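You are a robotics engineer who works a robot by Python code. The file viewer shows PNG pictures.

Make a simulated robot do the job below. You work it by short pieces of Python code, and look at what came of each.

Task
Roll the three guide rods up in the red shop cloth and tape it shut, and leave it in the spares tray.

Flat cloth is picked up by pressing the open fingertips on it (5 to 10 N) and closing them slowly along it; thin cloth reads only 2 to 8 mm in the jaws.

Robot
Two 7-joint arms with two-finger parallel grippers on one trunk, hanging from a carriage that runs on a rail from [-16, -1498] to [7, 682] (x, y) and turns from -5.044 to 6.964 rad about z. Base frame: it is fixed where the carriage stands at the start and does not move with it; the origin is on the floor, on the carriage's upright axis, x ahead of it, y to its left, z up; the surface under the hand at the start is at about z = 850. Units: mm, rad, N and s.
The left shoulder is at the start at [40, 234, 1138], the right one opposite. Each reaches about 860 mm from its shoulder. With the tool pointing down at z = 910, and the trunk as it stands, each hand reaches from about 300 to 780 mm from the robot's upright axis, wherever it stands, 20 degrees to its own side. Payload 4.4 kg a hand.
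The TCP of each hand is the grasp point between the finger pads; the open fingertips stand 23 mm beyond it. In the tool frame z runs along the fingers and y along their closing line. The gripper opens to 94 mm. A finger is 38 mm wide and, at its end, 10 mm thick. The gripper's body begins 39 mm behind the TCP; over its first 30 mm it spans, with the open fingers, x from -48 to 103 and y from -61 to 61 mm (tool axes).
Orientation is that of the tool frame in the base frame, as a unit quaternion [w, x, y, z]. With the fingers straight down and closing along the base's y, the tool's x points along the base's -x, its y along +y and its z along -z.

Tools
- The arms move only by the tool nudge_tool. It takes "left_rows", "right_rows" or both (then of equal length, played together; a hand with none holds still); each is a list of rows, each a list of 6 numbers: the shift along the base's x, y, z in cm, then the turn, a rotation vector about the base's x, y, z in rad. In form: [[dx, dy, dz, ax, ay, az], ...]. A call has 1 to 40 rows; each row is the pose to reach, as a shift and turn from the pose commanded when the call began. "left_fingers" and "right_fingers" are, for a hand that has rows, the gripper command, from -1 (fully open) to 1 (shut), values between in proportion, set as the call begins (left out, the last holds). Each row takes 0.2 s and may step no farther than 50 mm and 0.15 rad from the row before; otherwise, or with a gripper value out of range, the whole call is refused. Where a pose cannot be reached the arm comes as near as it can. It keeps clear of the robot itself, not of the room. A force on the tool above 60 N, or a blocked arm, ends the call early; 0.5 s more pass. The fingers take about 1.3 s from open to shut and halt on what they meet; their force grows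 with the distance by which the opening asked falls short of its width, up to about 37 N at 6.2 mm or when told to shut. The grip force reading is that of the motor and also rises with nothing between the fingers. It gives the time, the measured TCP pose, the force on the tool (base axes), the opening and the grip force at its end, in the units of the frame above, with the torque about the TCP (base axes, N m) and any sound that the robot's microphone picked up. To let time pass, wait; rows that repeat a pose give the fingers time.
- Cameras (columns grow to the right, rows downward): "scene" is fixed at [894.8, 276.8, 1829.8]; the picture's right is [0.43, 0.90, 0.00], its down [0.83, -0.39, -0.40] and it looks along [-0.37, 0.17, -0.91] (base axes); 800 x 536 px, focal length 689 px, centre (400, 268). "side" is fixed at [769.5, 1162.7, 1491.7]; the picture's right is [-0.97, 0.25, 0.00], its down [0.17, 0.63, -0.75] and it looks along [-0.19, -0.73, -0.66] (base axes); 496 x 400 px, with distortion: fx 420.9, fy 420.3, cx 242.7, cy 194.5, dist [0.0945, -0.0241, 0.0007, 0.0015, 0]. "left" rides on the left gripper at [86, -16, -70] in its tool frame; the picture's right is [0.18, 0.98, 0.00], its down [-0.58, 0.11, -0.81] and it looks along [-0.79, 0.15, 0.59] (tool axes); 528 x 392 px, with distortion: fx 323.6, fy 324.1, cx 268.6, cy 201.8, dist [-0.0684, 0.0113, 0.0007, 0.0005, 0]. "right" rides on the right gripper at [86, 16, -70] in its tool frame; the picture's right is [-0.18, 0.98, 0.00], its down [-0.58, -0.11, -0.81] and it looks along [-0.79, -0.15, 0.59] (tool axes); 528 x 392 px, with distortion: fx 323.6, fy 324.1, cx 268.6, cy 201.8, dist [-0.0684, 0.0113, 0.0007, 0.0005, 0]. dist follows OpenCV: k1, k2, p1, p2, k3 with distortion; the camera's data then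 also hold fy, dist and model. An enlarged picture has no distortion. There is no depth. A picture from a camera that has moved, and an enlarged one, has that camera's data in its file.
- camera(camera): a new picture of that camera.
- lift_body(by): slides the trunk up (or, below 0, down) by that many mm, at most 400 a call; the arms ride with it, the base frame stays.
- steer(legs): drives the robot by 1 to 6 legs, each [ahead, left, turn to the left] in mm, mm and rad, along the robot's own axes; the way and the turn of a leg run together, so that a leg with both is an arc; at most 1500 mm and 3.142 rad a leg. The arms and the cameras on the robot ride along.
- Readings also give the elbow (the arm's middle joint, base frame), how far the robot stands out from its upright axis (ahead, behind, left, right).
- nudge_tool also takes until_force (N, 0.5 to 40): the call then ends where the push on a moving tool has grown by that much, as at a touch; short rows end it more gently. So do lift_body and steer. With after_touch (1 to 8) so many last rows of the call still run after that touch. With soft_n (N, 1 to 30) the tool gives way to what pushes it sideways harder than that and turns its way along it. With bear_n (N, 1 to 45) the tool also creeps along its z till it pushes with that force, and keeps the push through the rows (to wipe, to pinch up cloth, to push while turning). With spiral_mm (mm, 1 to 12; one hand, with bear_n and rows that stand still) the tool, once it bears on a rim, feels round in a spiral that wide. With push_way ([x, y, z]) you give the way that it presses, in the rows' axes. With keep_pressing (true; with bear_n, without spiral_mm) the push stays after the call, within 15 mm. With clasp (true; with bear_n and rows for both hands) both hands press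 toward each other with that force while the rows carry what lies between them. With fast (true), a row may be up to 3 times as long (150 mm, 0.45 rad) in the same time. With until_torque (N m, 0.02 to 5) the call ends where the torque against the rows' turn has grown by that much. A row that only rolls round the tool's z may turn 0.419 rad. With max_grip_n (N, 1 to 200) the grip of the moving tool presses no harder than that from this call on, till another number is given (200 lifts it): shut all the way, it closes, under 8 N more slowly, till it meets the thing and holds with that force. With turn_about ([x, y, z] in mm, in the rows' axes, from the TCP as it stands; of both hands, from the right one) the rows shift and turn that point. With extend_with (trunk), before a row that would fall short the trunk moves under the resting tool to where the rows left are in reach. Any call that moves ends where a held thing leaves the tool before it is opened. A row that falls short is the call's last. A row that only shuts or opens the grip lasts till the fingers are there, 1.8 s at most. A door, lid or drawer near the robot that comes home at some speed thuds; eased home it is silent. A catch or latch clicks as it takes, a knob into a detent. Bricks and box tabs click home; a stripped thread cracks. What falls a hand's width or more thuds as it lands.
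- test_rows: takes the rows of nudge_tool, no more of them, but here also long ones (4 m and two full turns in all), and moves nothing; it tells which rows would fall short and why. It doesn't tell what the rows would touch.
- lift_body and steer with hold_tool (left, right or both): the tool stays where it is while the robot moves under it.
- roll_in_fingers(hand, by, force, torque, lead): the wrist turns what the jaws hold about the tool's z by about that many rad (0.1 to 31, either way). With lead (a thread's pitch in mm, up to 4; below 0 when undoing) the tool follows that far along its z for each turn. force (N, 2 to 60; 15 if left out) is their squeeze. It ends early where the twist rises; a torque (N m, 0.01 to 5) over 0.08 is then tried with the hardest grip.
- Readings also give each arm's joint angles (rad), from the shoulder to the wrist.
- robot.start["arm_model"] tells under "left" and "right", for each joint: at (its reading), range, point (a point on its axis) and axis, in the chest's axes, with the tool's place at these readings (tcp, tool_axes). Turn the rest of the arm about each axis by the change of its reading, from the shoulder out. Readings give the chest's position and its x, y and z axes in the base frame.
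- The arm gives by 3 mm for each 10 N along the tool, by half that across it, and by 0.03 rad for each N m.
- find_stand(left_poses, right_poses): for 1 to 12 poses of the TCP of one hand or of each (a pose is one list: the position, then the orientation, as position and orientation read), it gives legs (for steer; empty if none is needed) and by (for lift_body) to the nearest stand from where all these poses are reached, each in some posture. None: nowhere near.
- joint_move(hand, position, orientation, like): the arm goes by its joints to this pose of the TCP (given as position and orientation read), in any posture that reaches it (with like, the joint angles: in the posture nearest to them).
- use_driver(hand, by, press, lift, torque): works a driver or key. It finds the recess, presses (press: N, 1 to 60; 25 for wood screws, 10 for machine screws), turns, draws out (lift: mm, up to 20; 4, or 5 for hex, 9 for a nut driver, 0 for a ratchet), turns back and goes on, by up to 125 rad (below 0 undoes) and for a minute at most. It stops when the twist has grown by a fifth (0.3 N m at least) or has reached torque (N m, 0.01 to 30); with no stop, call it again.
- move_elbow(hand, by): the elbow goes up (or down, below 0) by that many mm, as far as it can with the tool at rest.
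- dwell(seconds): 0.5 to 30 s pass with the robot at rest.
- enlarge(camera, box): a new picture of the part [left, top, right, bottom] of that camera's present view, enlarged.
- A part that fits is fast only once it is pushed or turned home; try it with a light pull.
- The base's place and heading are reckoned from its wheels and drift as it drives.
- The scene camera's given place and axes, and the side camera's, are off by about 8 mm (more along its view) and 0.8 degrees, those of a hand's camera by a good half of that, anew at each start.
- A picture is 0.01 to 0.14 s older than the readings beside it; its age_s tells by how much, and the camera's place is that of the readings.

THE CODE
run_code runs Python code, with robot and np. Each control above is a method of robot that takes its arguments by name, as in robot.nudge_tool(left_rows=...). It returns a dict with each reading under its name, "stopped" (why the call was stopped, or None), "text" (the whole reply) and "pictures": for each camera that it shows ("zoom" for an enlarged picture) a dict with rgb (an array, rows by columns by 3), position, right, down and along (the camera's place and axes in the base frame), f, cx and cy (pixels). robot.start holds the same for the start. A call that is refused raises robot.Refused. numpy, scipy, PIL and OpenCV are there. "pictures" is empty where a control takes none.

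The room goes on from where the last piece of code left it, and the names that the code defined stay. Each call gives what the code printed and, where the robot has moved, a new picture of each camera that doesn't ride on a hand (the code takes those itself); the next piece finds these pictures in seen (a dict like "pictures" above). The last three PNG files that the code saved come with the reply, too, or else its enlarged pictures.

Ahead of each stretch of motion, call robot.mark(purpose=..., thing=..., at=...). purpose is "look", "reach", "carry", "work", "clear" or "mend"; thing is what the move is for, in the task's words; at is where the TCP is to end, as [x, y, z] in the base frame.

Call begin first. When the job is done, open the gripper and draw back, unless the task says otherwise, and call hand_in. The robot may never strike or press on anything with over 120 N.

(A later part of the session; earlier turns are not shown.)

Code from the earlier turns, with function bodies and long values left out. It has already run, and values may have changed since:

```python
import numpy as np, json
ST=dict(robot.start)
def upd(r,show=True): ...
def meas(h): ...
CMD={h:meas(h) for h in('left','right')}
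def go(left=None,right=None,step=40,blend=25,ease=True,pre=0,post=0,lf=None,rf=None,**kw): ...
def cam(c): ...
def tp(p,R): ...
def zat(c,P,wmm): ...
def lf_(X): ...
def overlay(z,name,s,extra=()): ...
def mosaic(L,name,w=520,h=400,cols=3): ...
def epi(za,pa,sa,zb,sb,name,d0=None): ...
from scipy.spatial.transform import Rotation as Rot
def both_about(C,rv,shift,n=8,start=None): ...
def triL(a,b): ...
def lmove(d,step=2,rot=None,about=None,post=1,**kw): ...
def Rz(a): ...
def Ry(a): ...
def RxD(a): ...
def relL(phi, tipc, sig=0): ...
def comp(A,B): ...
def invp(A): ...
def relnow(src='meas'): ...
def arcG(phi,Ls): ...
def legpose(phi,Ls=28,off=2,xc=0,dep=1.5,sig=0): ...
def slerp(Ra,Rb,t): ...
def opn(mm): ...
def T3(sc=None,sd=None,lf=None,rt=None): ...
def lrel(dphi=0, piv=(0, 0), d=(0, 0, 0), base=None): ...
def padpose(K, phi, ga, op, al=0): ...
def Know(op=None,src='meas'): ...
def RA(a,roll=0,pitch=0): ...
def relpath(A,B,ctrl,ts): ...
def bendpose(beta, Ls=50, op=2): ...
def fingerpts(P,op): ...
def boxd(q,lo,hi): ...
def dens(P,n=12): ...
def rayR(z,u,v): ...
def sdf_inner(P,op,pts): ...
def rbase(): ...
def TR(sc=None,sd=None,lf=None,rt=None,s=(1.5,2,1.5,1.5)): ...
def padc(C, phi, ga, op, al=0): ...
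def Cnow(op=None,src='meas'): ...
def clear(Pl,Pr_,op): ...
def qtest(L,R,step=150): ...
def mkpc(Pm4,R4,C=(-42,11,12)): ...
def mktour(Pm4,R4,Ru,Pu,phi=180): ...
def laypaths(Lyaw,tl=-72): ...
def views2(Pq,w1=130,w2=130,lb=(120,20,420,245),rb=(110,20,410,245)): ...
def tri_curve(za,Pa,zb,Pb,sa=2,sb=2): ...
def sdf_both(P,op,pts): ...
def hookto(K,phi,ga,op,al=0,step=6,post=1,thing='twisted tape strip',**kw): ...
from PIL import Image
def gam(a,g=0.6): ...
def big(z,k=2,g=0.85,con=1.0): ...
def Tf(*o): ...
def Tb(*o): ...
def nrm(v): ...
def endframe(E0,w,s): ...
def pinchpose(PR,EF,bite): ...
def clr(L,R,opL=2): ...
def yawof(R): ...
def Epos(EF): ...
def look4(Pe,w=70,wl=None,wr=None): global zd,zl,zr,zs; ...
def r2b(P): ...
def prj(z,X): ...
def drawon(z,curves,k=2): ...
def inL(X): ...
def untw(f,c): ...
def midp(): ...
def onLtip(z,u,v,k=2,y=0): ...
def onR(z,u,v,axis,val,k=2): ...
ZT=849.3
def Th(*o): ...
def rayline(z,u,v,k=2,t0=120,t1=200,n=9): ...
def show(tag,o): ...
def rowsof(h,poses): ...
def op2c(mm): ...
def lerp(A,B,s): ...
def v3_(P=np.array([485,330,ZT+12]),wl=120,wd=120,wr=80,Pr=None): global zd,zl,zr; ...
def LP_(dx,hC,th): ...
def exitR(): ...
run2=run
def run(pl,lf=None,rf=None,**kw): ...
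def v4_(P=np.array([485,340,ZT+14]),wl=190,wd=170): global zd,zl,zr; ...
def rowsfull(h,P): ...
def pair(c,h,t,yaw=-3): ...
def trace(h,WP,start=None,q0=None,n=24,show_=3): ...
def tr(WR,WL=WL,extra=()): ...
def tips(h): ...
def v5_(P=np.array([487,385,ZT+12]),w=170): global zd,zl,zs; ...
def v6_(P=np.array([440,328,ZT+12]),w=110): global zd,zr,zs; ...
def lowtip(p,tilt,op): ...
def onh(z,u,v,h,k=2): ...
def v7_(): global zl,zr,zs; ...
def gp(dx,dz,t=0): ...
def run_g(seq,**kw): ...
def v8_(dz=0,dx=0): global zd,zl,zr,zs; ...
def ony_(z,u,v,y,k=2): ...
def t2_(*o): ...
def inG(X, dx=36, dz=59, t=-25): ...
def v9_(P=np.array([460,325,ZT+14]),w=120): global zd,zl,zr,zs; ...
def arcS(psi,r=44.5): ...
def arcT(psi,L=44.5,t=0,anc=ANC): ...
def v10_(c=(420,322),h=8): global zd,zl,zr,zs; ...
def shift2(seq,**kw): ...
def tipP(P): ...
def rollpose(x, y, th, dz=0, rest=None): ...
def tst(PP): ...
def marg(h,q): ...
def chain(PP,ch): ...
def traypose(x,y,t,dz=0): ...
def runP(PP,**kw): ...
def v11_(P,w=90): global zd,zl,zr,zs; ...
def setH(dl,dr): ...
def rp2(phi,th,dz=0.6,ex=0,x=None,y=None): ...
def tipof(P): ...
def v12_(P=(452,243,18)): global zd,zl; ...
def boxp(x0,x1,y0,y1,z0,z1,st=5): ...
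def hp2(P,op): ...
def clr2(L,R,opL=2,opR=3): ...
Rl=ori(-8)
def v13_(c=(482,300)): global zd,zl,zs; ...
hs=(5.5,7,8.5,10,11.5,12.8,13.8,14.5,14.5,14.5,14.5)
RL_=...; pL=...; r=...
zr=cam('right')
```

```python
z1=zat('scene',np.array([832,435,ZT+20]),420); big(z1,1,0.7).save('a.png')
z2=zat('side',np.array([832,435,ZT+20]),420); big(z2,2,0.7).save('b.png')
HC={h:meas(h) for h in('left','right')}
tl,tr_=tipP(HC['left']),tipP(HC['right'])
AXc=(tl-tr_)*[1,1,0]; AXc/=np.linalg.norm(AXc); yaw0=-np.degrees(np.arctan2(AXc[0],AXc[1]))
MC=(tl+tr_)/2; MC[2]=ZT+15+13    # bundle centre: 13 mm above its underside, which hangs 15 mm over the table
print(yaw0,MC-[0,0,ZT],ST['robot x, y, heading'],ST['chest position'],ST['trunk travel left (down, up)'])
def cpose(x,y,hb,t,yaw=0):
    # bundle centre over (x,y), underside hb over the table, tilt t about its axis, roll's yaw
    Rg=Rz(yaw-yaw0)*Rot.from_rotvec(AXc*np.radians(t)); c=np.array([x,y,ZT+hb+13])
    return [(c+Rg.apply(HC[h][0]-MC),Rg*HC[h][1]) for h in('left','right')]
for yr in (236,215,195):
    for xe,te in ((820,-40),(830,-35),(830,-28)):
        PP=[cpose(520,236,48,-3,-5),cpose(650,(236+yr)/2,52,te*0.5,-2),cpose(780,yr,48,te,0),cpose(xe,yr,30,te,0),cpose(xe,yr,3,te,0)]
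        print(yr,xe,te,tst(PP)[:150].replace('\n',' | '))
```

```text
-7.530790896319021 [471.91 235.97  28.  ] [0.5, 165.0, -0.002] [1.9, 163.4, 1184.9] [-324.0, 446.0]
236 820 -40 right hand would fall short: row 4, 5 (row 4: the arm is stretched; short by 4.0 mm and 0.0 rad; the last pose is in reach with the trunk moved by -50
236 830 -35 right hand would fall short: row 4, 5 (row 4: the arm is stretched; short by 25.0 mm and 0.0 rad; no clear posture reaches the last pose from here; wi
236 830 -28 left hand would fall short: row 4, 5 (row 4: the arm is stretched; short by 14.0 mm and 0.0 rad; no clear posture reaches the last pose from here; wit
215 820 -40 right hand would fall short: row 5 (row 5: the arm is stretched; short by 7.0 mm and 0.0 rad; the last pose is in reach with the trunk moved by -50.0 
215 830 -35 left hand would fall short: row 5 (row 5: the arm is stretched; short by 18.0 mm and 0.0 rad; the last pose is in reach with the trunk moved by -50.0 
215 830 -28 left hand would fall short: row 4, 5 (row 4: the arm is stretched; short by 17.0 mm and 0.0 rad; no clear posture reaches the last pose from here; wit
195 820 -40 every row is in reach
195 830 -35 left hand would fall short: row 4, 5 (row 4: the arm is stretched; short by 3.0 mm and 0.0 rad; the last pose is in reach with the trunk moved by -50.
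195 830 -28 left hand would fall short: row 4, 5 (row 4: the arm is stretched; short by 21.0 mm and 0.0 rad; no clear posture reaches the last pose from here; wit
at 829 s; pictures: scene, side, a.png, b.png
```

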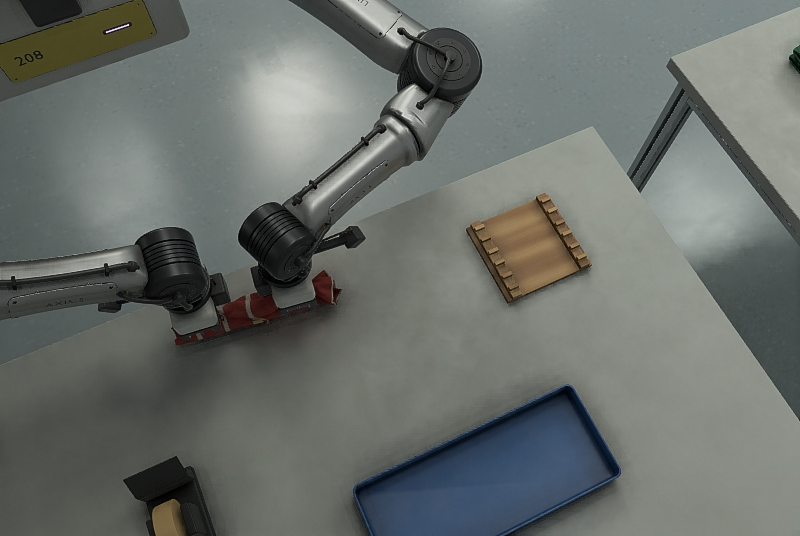

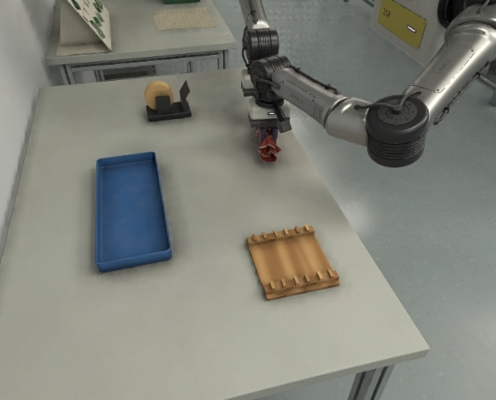

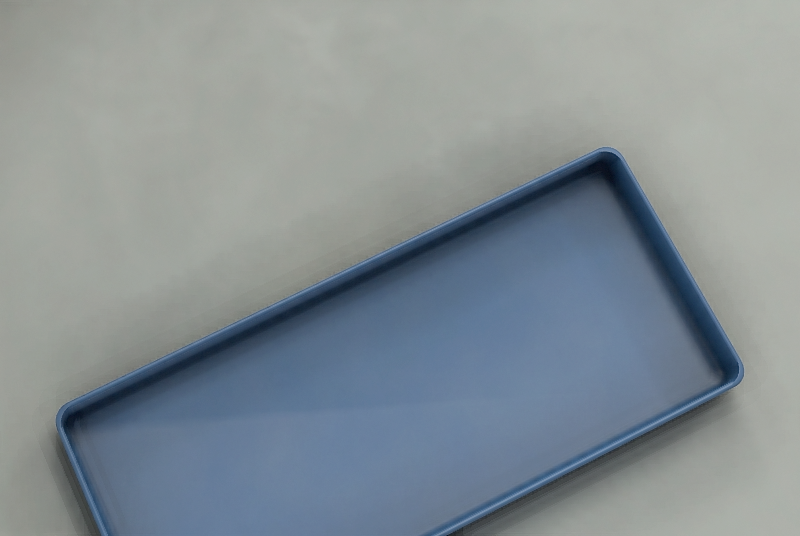

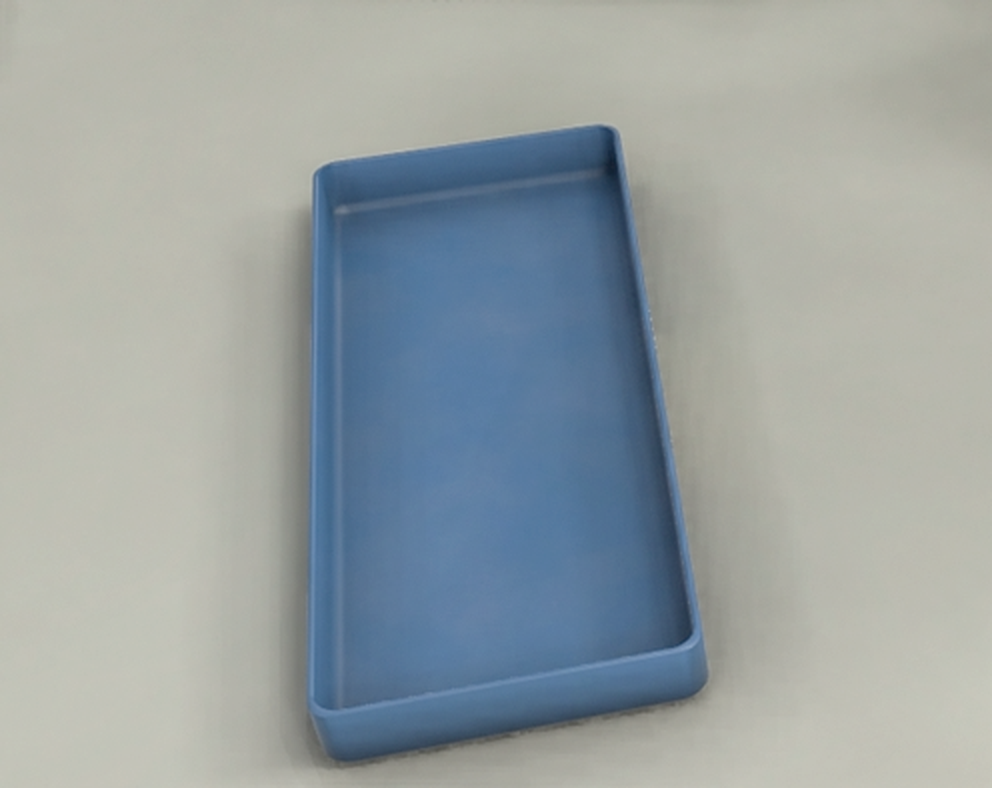

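```python
for a,b in [((59,406),(616,127)),((616,150),(699,642)),((742,380),(313,708))]: print(t2_((z1,*a,1),(z2,*b,2)))
print(onh(z2,316,168,28))
for xe,te in ((820,-40),(822,-36),(815,-35)):
    P=cpose(xe,200,3,te,0)
    out=[]
    for i,op in ((0,17),(0,30),(1,3),(1,16)):
        H=hp2(P[i],op)-[0,0,ZT]; m=(H[:,0]>752)&(H[:,0]<772); out.append((round(float(H[m,2].min()),1),round(float(H[:,2].min()),1)))
    print(xe,te,tipof(P),out)
chest0=np.array(ST['chest position'])
for yr in (236,215,195):
  for dzc in (0,-50,-90):
    PP=[cpose(520,236,48,-3,-5),cpose(585,(236*3+yr)/4,52,-10,-3),cpose(650,(236+yr)/2,52,-20,-2),cpose(720,yr,52,-30,-1),cpose(780,yr,48,-38,0),cpose(820,yr,30,-40,0),cpose(822,yr,3,-40,0)]
    print(yr,dzc,[(o[0],o[1]) for o in chain(PP,chest0+[0,0,dzc])])
```

```text
(array([762.2, 270.7,  30.6]), [0.7, 0.7])
(array([767.9, 601.5,  30. ]), [1.4, 1.4])
(array([902.3, 597.1,  29.5]), [0.1, 0.1])
[900.3 264.9  28. ]
820 -40 [array([816.2, 266.6,  20.5]), array([808.6, 133.4,  29.6])] [(33.7, 7.2), (25.3, 3.0), (42.8, 20.5), (34.3, 16.3)]
822 -36 [array([818.5, 266.6,  20.8]), array([811.6, 133.4,  30.3])] [(41.7, 8.6), (28.8, 4.8), (55.1, 22.0), (42.2, 18.2)]
815 -35 [array([811.6, 266.6,  20.8]), array([804.8, 133.4,  30.5])] [(33.4, 8.9), (20.6, 5.2), (46.9, 22.4), (34.0, 18.6)]
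236 0 [((0.41, 6), np.float64(0.0)), ((0.13, 2), np.float64(9.4))]
236 -50 [((0.33, 6), np.float64(0.0)), ((0.13, 2), np.float64(0.1))]
236 -90 [((0.28, 6), np.float64(0.0)), ((0.23, 2), np.float64(0.0))]
215 0 [((0.41, 6), np.float64(0.0)), ((0.14, 4), np.float64(2.9))]
215 -50 [((0.33, 6), np.float64(0.0)), ((0.27, 2), np.float64(0.0))]
215 -90 [((0.28, 6), np.float64(0.0)), ((0.31, 2), np.float64(0.0))]
195 0 [((0.41, 6), np.float64(0.0)), ((0.26, 2), np.float64(0.0))]
195 -50 [((0.33, 6), np.float64(0.0)), ((0.34, 2), np.float64(0.0))]
195 -90 [((0.28, 6), np.float64(0.0)), ((0.38, 2), np.float64(0.0))]
at 829 s; pictures: none, as the robot has not moved
```

```python
for xe,te in ((826,-36),(830,-38),(824,-33)):
    P=cpose(xe,200,3,te,-0.7); out=[]
    for i,op in ((0,17),(0,28),(1,14)):
        H=hp2(P[i],op)-[0,0,ZT]; m=(H[:,0]>758)&(H[:,0]<771); out.append(round(float(H[m,2].min()),1))
    print(xe,te,out)
    for yr in (236,210):
      for dzc in (-60,-100,-130):
        PP=[cpose(520,236,48,-3,-5),cpose(585,(236*3+yr)/4,52,-10,-3),cpose(650,(236+yr)/2,52,-20,-2),cpose(720,yr,52,-30,-1),cpose(780,yr,48,te,-0.7),cpose(xe,yr,30,te,-0.7),cpose(xe,yr,3,te,-0.7)]
        c=chain(PP,chest0+[0,0,dzc]); print('   ',yr,dzc,[(o[0],float(o[1]),o[2]) for o in c])
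```

```text
826 -36 [50.1, 38.4, 51.8]
    236 -60 [((0.32, 6), 0.0, [410.0, 419.0, 1052.0]), ((0.13, 2), 10.3, [391.0, 58.0, 1074.0])]
    236 -100 [((0.26, 6), 0.0, [412.0, 429.0, 1031.0]), ((0.13, 2), 6.4, [394.0, 58.0, 1055.0])]
    236 -130 [((0.22, 6), 0.0, [414.0, 433.0, 1016.0]), ((0.13, 2), 4.7, [394.0, 59.0, 1041.0])]
    210 -60 [((0.32, 6), 0.0, [411.0, 395.0, 1054.0]), ((0.14, 4), 2.5, [396.0, 45.0, 1074.0])]
    210 -100 [((0.26, 6), 0.0, [414.0, 407.0, 1033.0]), ((0.22, 2), 0.0, [405.0, 24.0, 1062.0])]
    210 -130 [((0.22, 6), 0.0, [416.0, 411.0, 1018.0]), ((0.25, 2), 0.0, [408.0, 15.0, 1051.0])]
830 -38 [44.9, 40.8, 49.8]
    236 -60 [((0.32, 6), 0.0, [409.0, 421.0, 1049.0]), ((0.13, 2), 9.5, [391.0, 58.0, 1072.0])]
    236 -100 [((0.26, 6), 0.0, [412.0, 431.0, 1029.0]), ((0.13, 2), 5.3, [393.0, 59.0, 1053.0])]
    236 -130 [((0.22, 6), 0.0, [413.0, 435.0, 1014.0]), ((0.13, 2), 3.5, [394.0, 59.0, 1039.0])]
    210 -60 [((0.32, 6), 0.0, [410.0, 397.0, 1051.0]), ((0.14, 4), 1.6, [395.0, 45.0, 1072.0])]
    210 -100 [((0.26, 6), 0.0, [414.0, 409.0, 1031.0]), ((0.24, 2), 0.0, [406.0, 18.0, 1062.0])]
    210 -130 [((0.22, 6), 0.0, [415.0, 414.0, 1016.0]), ((0.27, 2), 0.0, [409.0, 9.0, 1051.0])]
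824 -33 [53.7, 41.3, 50.3]
    236 -60 [((0.32, 6), 0.0, [411.0, 406.0, 1057.0]), ((0.13, 2), 15.3, [392.0, 56.0, 1077.0])]
    236 -100 [((0.26, 6), 0.0, [414.0, 417.0, 1036.0]), ((0.13, 2), 11.6, [394.0, 57.0, 1058.0])]
    236 -130 [((0.22, 6), 0.0, [415.0, 421.0, 1021.0]), ((0.13, 2), 10.3, [395.0, 58.0, 1044.0])]
    210 -60 [((0.32, 6), 0.0, [412.0, 379.0, 1060.0]), ((0.14, 4), 7.6, [396.0, 44.0, 1077.0])]
    210 -100 [((0.26, 6), 0.0, [415.0, 393.0, 1038.0]), ((0.14, 4), 3.9, [398.0, 45.0, 1058.0])]
    210 -130 [((0.22, 6), 0.0, [416.0, 398.0, 1023.0]), ((0.14, 4), 2.6, [399.0, 45.0, 1044.0])]
at 829 s; pictures: none, as the robot has not moved
```

```python
PP=[cpose(600,236,46,-10,-3),cpose(690,222,50,-22,-2),cpose(780,206,48,-35,-0.7),cpose(824,200,30,-37,-0.7),cpose(824,200,2,-37,-0.7)]
print([(o[0],float(o[1])) for o in chain(PP,chest0+[0,0,-50])])
robot.mark(purpose='carry',thing='taped roll, to the spares tray',at=[820.0,502.0,round(ZT+40)])
r=robot.lift_body(by=-50,hold_tool='both'); upd(r)
print(r['stopped'],ST['chest position'],tips('left'),tips('right'),ST['left_opening'],ST['right_opening'])
for h in('left','right'): CMD[h]=meas(h)
W=[cpose(480,236,36,0,-7),cpose(530,236,46,-4,-5),cpose(600,236,47,-11,-3)]
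print(tst(W))
if r['stopped'] is None and ST['left_opening']>14:
    r=go(left=[w[0] for w in W],right=[w[1] for w in W],step=20,blend=20)
    print(tips('left'),tips('right'))
zd=zat('side',np.array([600,300,ZT+60]),200); big(zd,2,0.55).save('a.png')
zs=zat('scene',np.array([600,236,ZT+60]),300); big(zs,1,0.55).save('b.png')
```

```text
[((0.44, 6), 0.0), ((0.26, 2), 0.0)]
t 830.9 stopped None
  left [480.3, 302.2, 906.4] [0.002, 0.756, 0.655, 0.0] F [-3.3, 0.6, -4.0] T [0.05, -0.11, 0.03] open 16.6 g 21.5
  right [463.4, 170.1, 918.0] [-0.005, -0.665, 0.747, -0.006] F [-0.7, -0.2, -3.5] T [0.04, 0.03, -0.03] open 3.2 g 37.0
None [1.6, 164.2, 1137.9] [480.4 302.1  34.1] [463.4 169.7  45.7] 16.6 3.2
every row is in reach
t 833.2 stopped None
  left [598.6, 302.7, 937.5] [0.068, 0.726, 0.681, 0.066] F [-0.1, 1.9, -4.2] T [0.15, 0.06, -0.05] open 16.6 g 21.7
  right [589.4, 170.1, 950.9] [0.062, -0.689, 0.718, -0.075] F [0.7, -1.8, -2.5] T [-0.02, 0.04, -0.03] open 3.2 g 37.3
[602.9 302.5  65.6] [593.8 169.6  79. ]
at 834 s; pictures: scene, side, a.png, b.png
```

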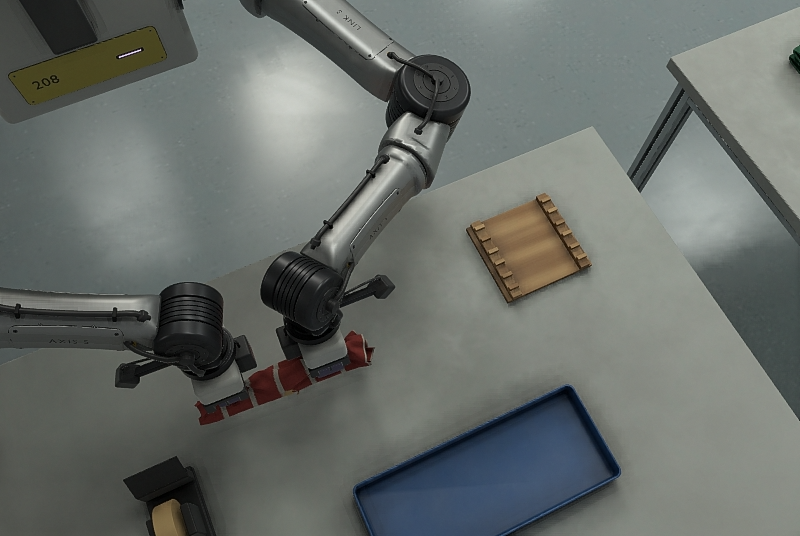

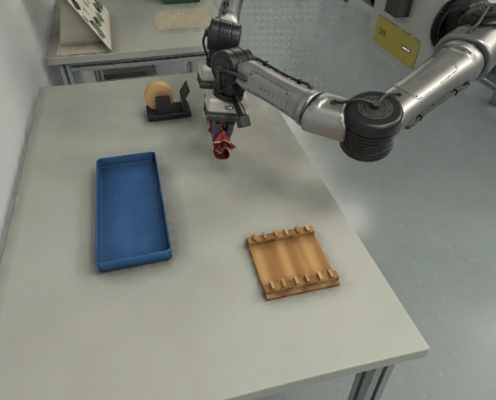

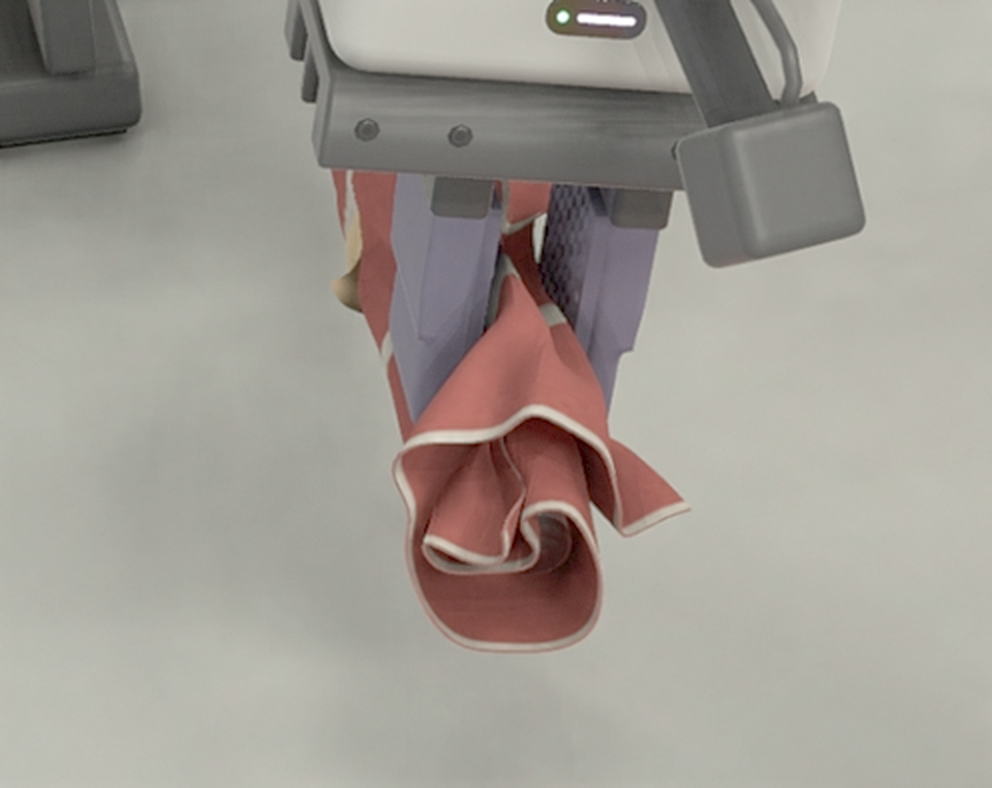

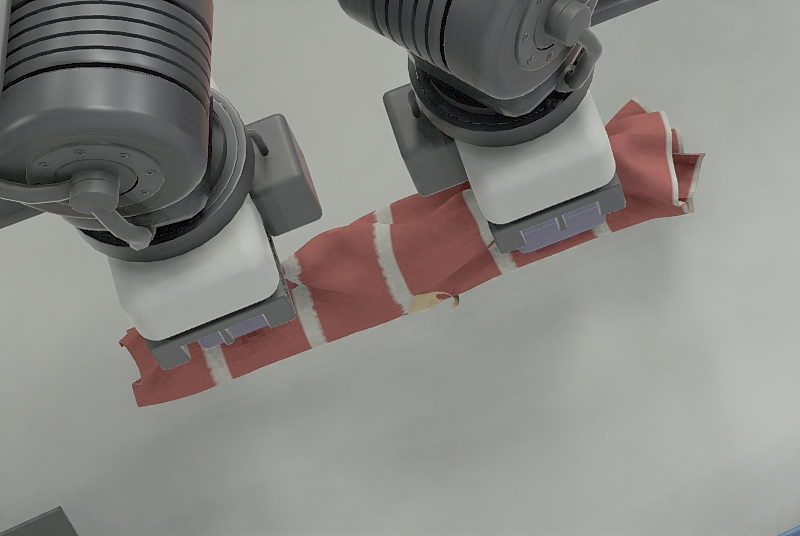

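```python
b0=np.array(ST['robot x, y, heading'],float)
r=robot.steer(legs=[[0,235,0]]); upd(r)
print(r['stopped'],ST['robot x, y, heading'],tips('left'),tips('right'),ST['left_opening'],ST['right_opening'],ST['left_contact_force'],ST['right_contact_force'])
for h in('left','right'): CMD[h]=meas(h)
zd=zat('side',np.array([602,535,ZT+60]),200); big(zd,2,0.55).save('a.png')
zs=zat('scene',np.array([602,471,ZT+60]),330); big(zs,1,0.55).save('b.png')
```

```text
t 846.2 stopped None
  left [599.2, 534.9, 937.1] [0.069, 0.723, 0.684, 0.067] F [-0.5, 1.0, -4.3] T [0.03, 0.04, 0.09] open 16.0 g 33.9
  right [591.5, 403.1, 950.5] [0.063, -0.69, 0.717, -0.075] F [0.2, -1.7, -2.9] T [0.01, 0.04, -0.01] open 3.1 g 37.2
None [6.0, 397.5, -0.0] [603.6 534.7  65.2] [596.  402.6  78.6] 16.0 3.1 [-0.5, 1.0, -4.3] [0.2, -1.7, -2.9]
at 847 s; pictures: scene, side, a.png, b.png
```

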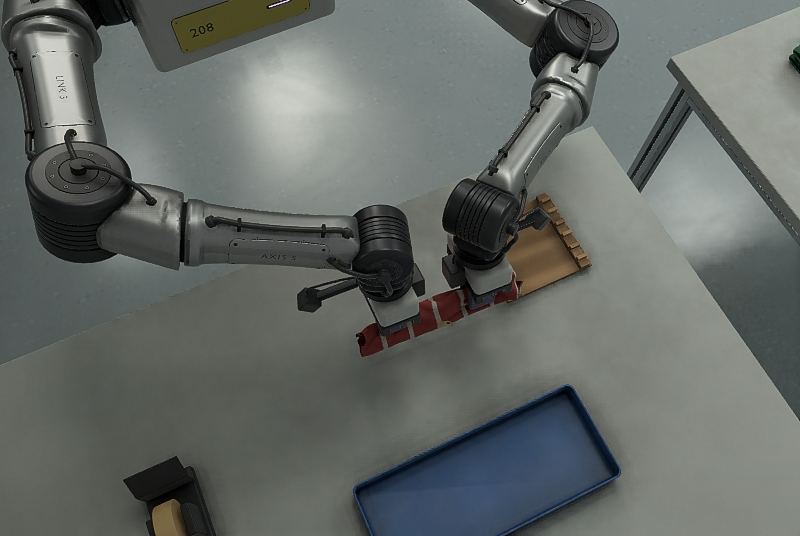

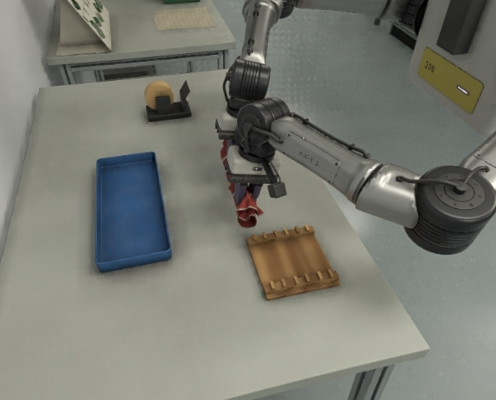

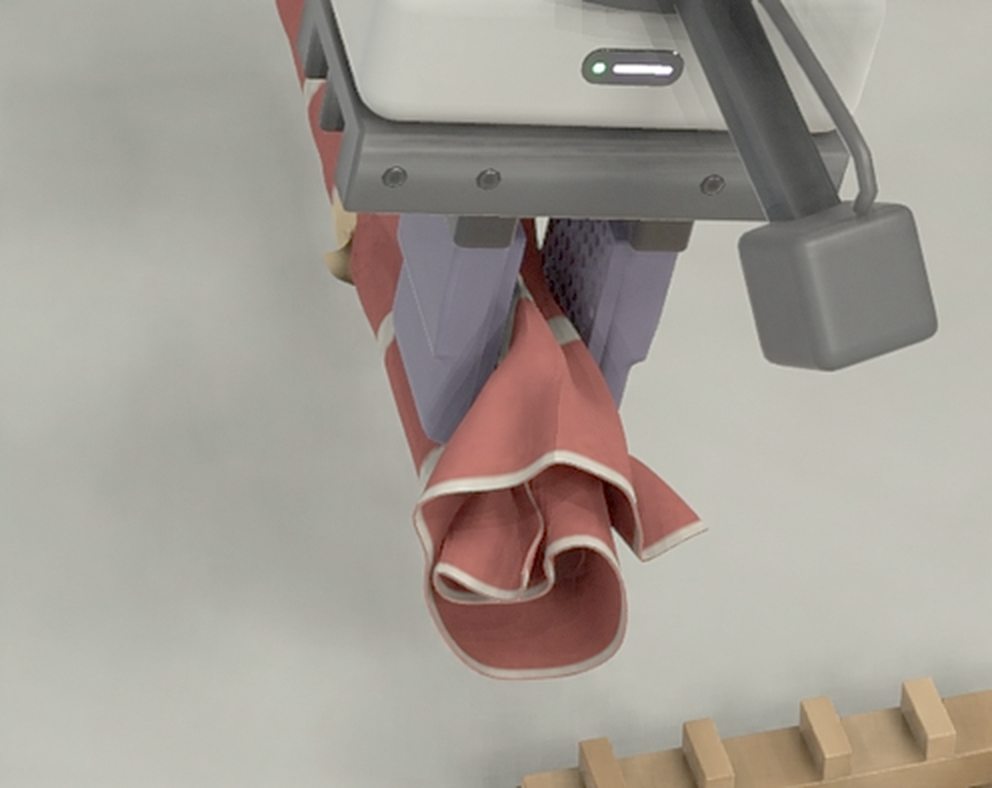

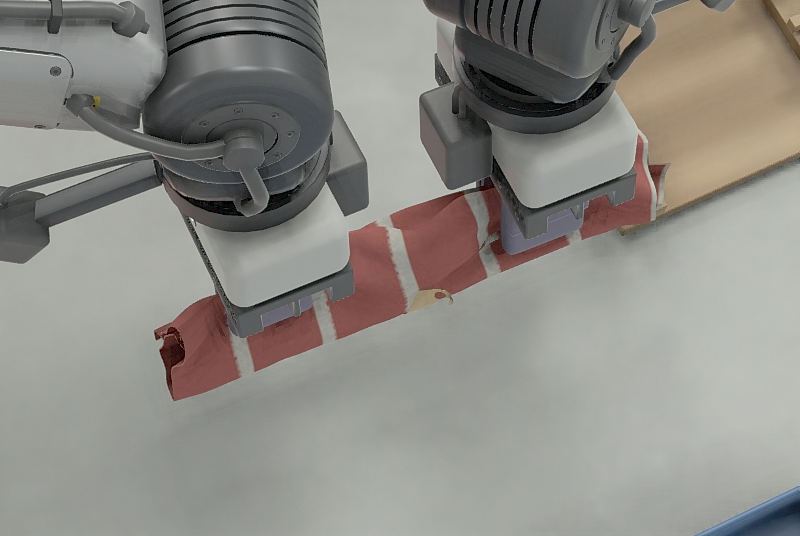

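```python
W=[cpose(690,456,51,-22,-2),cpose(782,441,51,-35,-0.8),cpose(826,434,44,-37,-0.8),cpose(826,434,16,-37,-0.8)]
msg=tst(W+[cpose(826,434,0,-37,-0.8)]); print(msg)
if msg.startswith('every'):
    robot.mark(purpose='carry',thing='taped roll, into the spares tray',at=[float(v) for v in W[-1][0][0].round()])
    r=go(left=[w[0] for w in W],right=[w[1] for w in W],step=18,blend=18)
    print(tips('left'),tips('right'))
zd=zat('side',np.array([815,500,ZT+30]),240); big(zd,2,0.55).save('a.png')
zs=zat('scene',np.array([820,435,ZT+30]),380); big(zs,1,0.55).save('b.png')
Image.fromarray(np.hstack([np.array(big(cam('left'),1,0.7)),np.array(big(cam('right'),1,0.7))])).save('c.png')
```

```text
every row is in reach
t 855.4 stopped None
  left [811.4, 502.4, 901.3] [0.225, 0.679, 0.662, 0.223] F [0.1, 0.9, -3.0] T [0.03, 0.04, 0.0] open 15.9 g 34.4
  right [801.5, 368.4, 911.4] [0.217, -0.669, 0.672, -0.232] F [0.9, -0.6, -2.6] T [0.01, 0.08, -0.03] open 3.1 g 36.8
[825.2 502.2  33.6] [815.3 367.9  43.7]
at 856 s; pictures: scene, side, a.png, b.png, c.png
```

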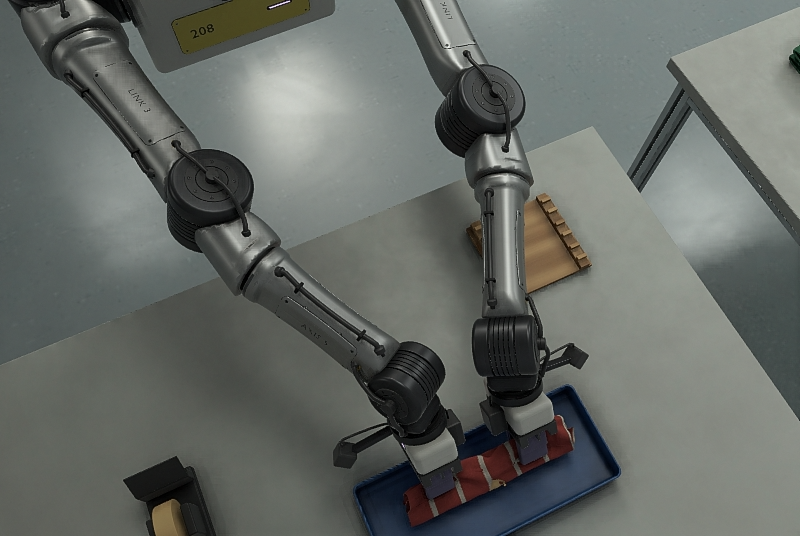

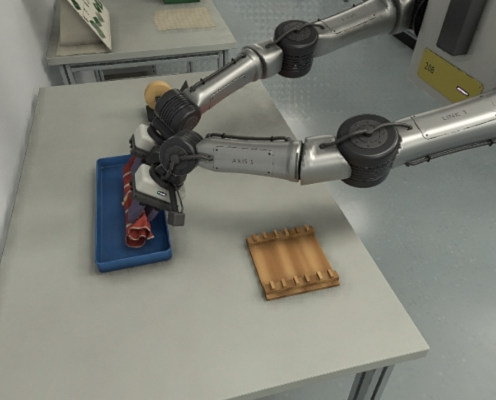

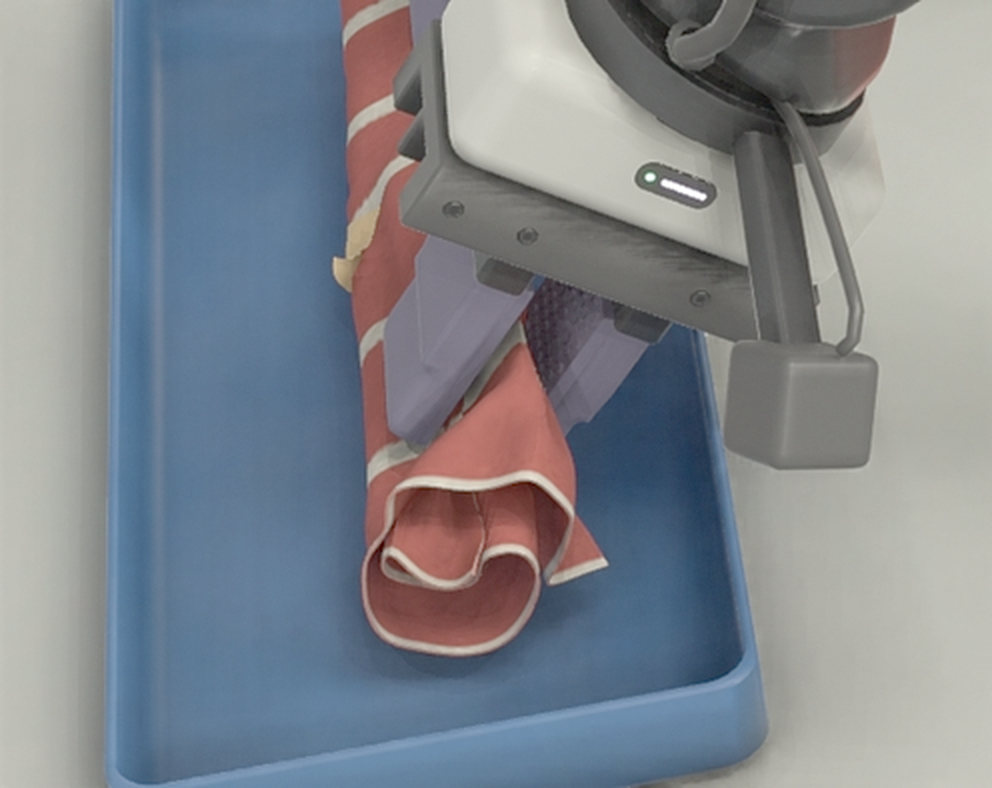

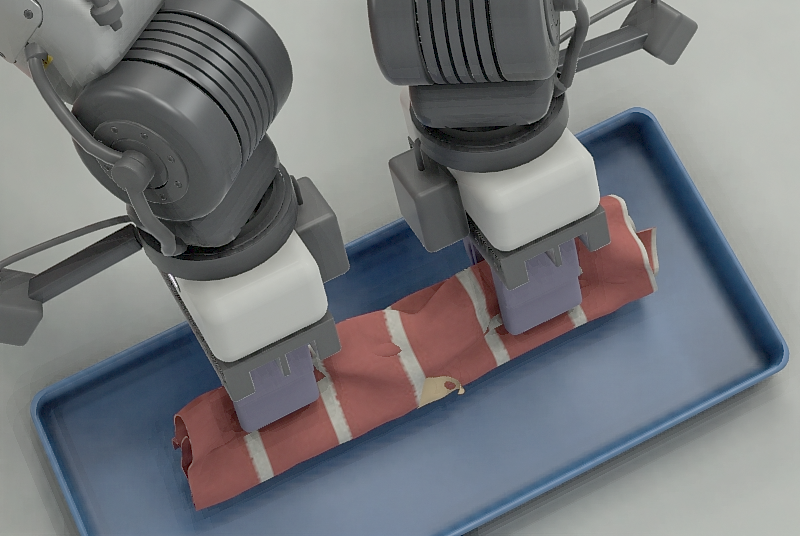

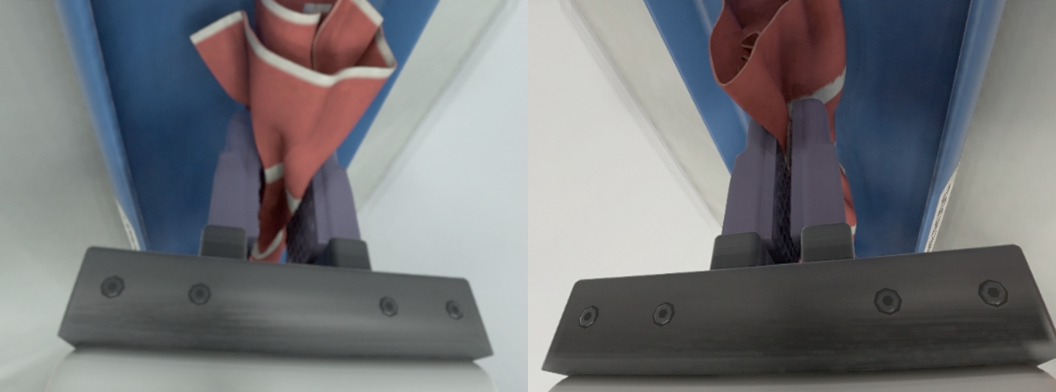

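```python
PP=[cpose(826-0.15*(16-hb),434,hb,-37,-0.8) for hb in (14,12,10,8.5,7,5.5,4,3,3,3,3)]
robot.mark(purpose='carry',thing='taped roll, into the spares tray',at=[float(v) for v in PP[-1][0][0].round()])
r=runP(PP,until_force=7)
zd=zat('side',np.array([815,500,ZT+20]),200); big(zd,2,0.55).save('a.png')
zs=zat('scene',np.array([825,435,ZT+20]),300); big(zs,1,0.55).save('b.png')
```

```text
t 858.6 stopped stopped in row 8 (left hand): the force on the tool changed by as much as was asked; the commanded pose now lies on the row's line, as far along as the tool got
  left [810.5, 501.1, 893.8] [0.227, 0.679, 0.661, 0.224] F [0.1, -1.3, -0.6] T [-0.08, 0.02, 0.01] open 15.6 g 33.7
  right [800.6, 366.8, 903.6] [0.216, -0.67, 0.671, -0.232] F [-0.6, 0.9, -0.8] T [0.01, -0.01, 0.0] open 3.0 g 37.4
None None [824.4 500.8  26.2] [814.4 366.3  35.9]
at 859 s; pictures: scene, side, a.png, b.png
```

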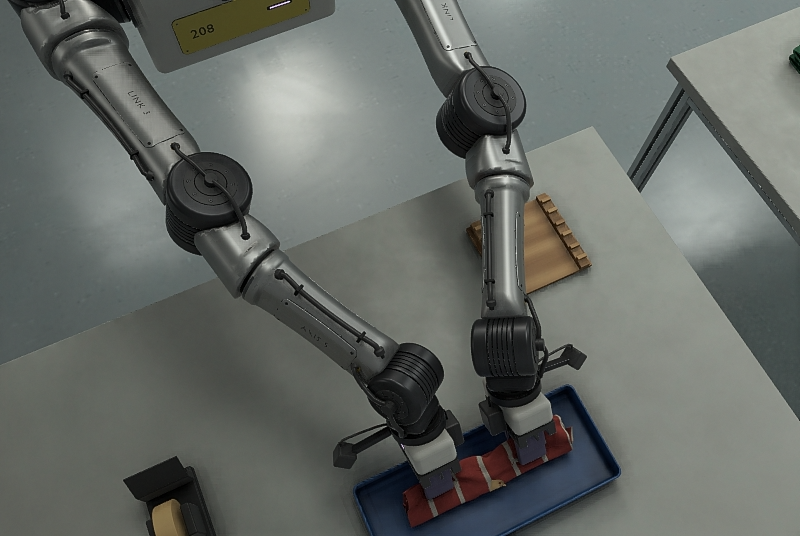

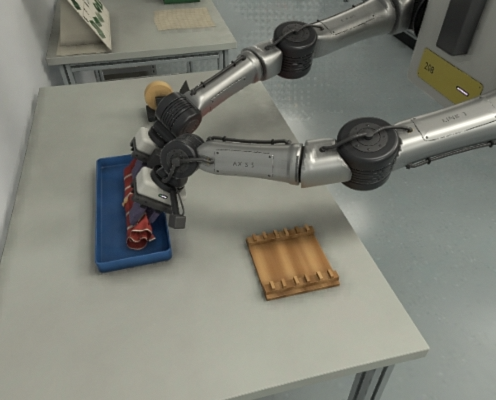

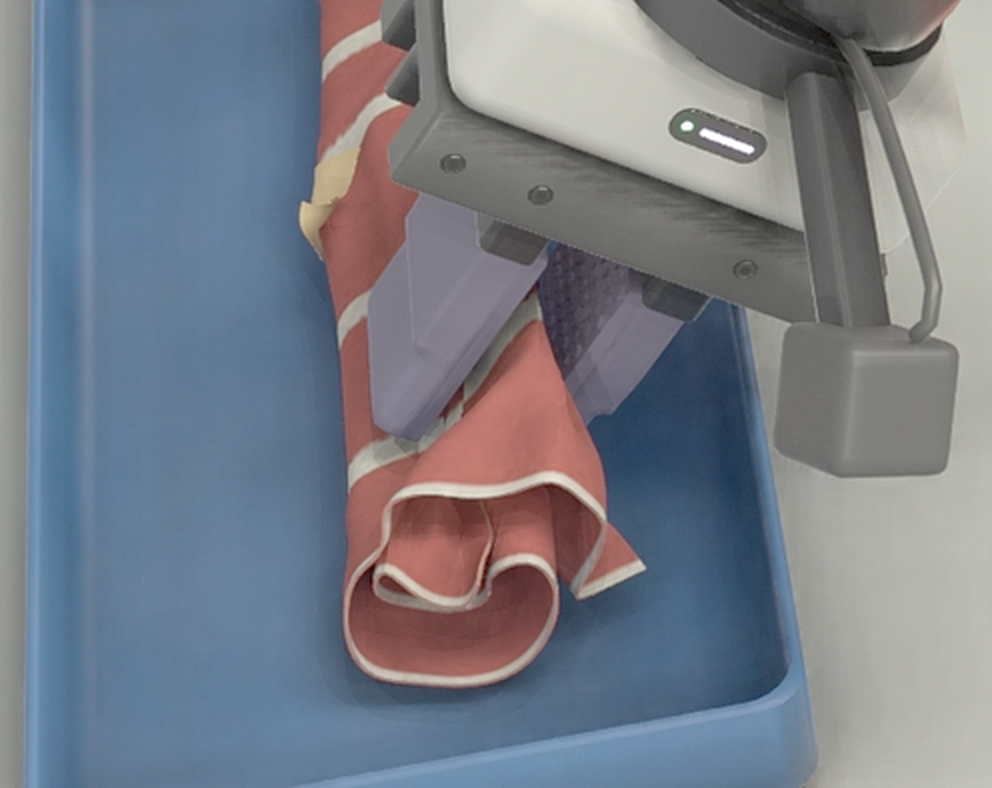

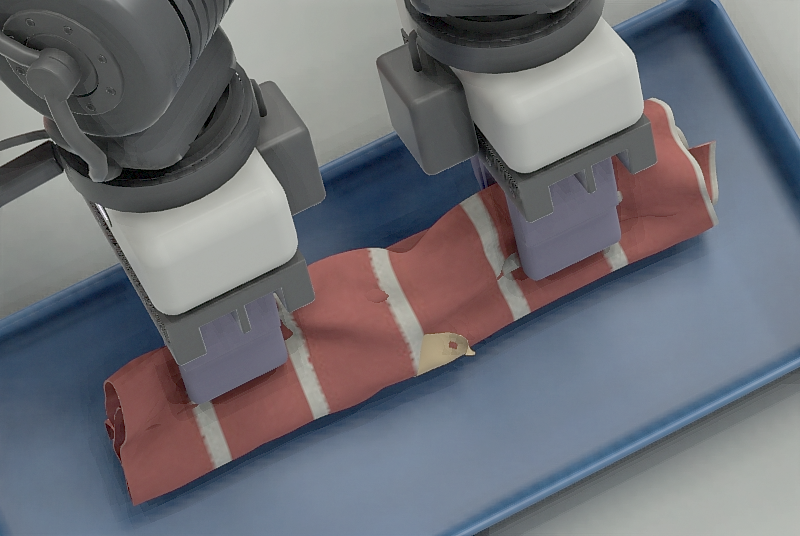

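```python
for h in('left','right'): CMD[h]=meas(h)
H=hp2(CMD['left'],30)-[0,0,ZT]; m=(H[:,0]>758)&(H[:,0]<771); print(H[m,2].min(),H[:,2].min())
ds=(0,0,0.5,2,5,9,15,23,33,44,54,60)
def back(h): 
    p,R=CMD[h]; return [(p-R.apply([0,0,d])+[0,0,0.15*d],R) for d in ds]
Lp,Rp_=back('left'),back('right')
robot.mark(purpose='clear',thing='taped roll in the spares tray',at=[float(v) for v in Lp[-1][0].round()])
r=run2(Lp,Rp_,lf=30,rf=22)
print(tips('left'),tips('right'))
zd=zat('side',np.array([825,480,ZT+15]),220); big(zd,2,0.55).save('a.png')
zs=zat('scene',np.array([828,435,ZT+15]),320); big(zs,1,0.55).save('b.png')
Image.fromarray(np.hstack([np.array(big(cam('left'),1,0.7)),np.array(big(cam('right'),1,0.7))])).save('c.png')
```

```text
42.22153327057913 9.778026582852135
t 863.4 stopped None
  left [774.8, 501.8, 950.5] [0.226, 0.679, 0.662, 0.224] F [0.3, -0.8, -0.2] T [-0.01, 0.0, -0.03] open 29.8 g 0.1
  right [765.4, 371.3, 958.4] [0.216, -0.67, 0.671, -0.232] F [-0.3, 0.3, 0.1] T [0.02, 0.0, -0.02] open 22.1 g 0.0
[788.7 501.6  82.9] [779.2 370.8  90.7]
at 863 s; pictures: scene, side, a.png, b.png, c.png
```

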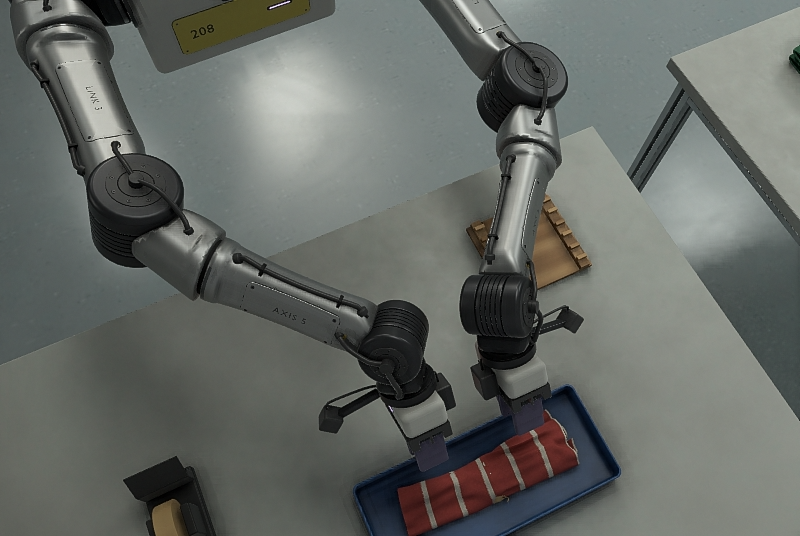

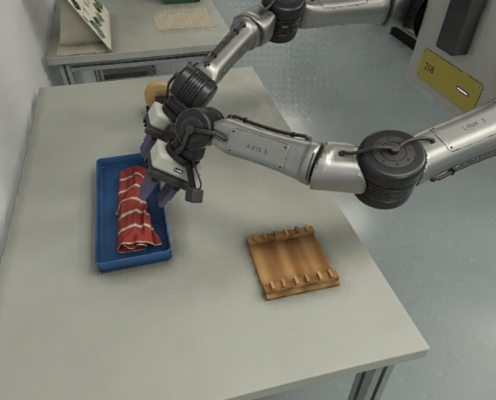

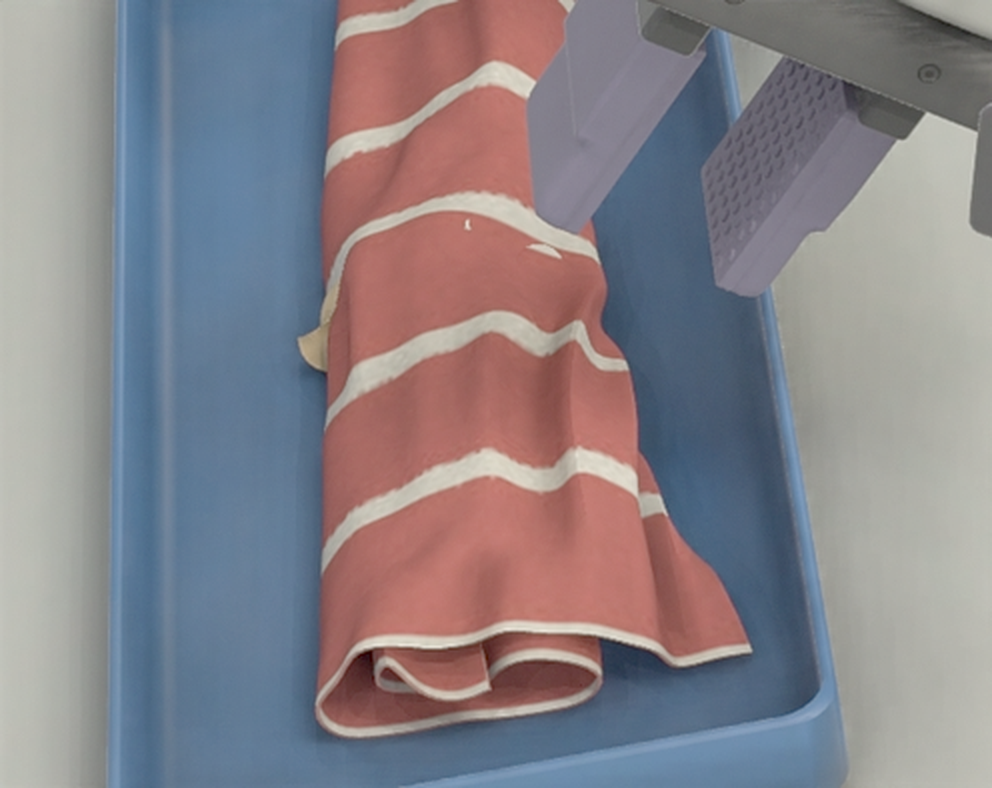

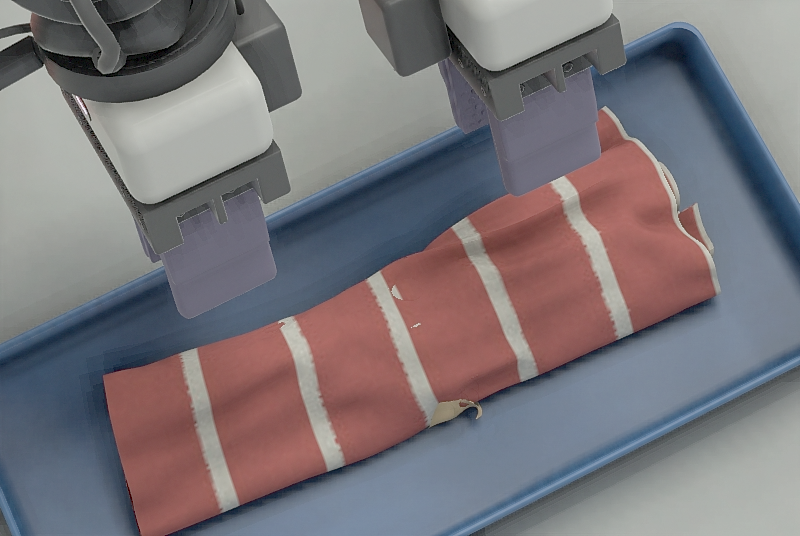

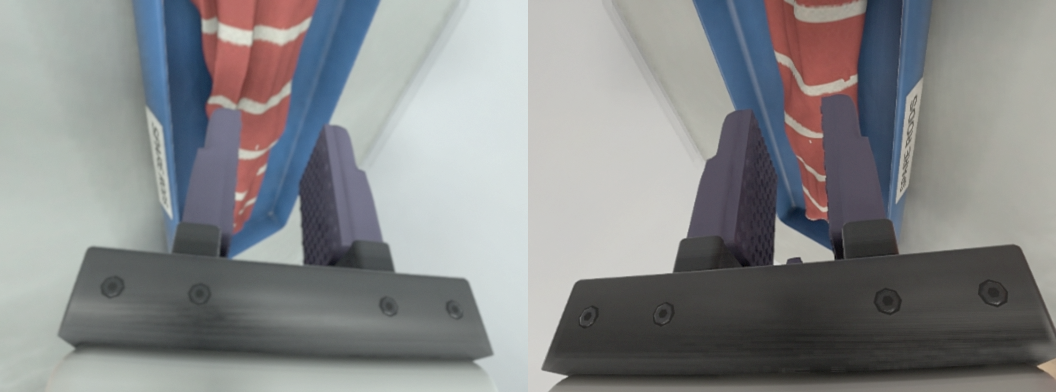

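```python
for nm,uv,h in [('R rear',(104,376),8),('R front',(143,536),14),('mid rear',(370,273),16),('mid front',(425,427),14),('L corner',(605,108),7),('L front',(719,292),14),('y rear',(455,226),16),('y front',(530,379),14)]:
    print(nm,onh(zs,*uv,h,1))
print('side: corner',onh(zd,750,650,7),'bend',onh(zd,672,663,7),'body rear',onh(zd,600,678,14),'front',onh(zd,318,712,14))
z1=zat('side',np.array([820,560,ZT+15]),120); big(z1,2,0.55).save('a.png')
z2=zat('right',np.array([825,330,ZT+15]),140); big(z2,2,0.6).save('b.png')
z3=zat('left',np.array([803,440,ZT+12]),110); big(z3,2,0.55).save('c.png')
```

```text
R rear [787.9 322.1   8. ]
R front [848.6 310.   14. ]
mid rear [798.9 435.7  16. ]
mid front [860.3 427.7  14. ]
L corner [780.8 558.    7. ]
L front [865.8 559.5  14. ]
y rear [797.3 475.7  16. ]
y front [862.3 474.   14. ]
side: corner [780.7 560.9   7. ] bend [796.6 560.4   7. ] body rear [810.9 567.4  14. ] front [866.6 562.3  14. ]
at 863 s; pictures: a.png, b.png, c.png
```

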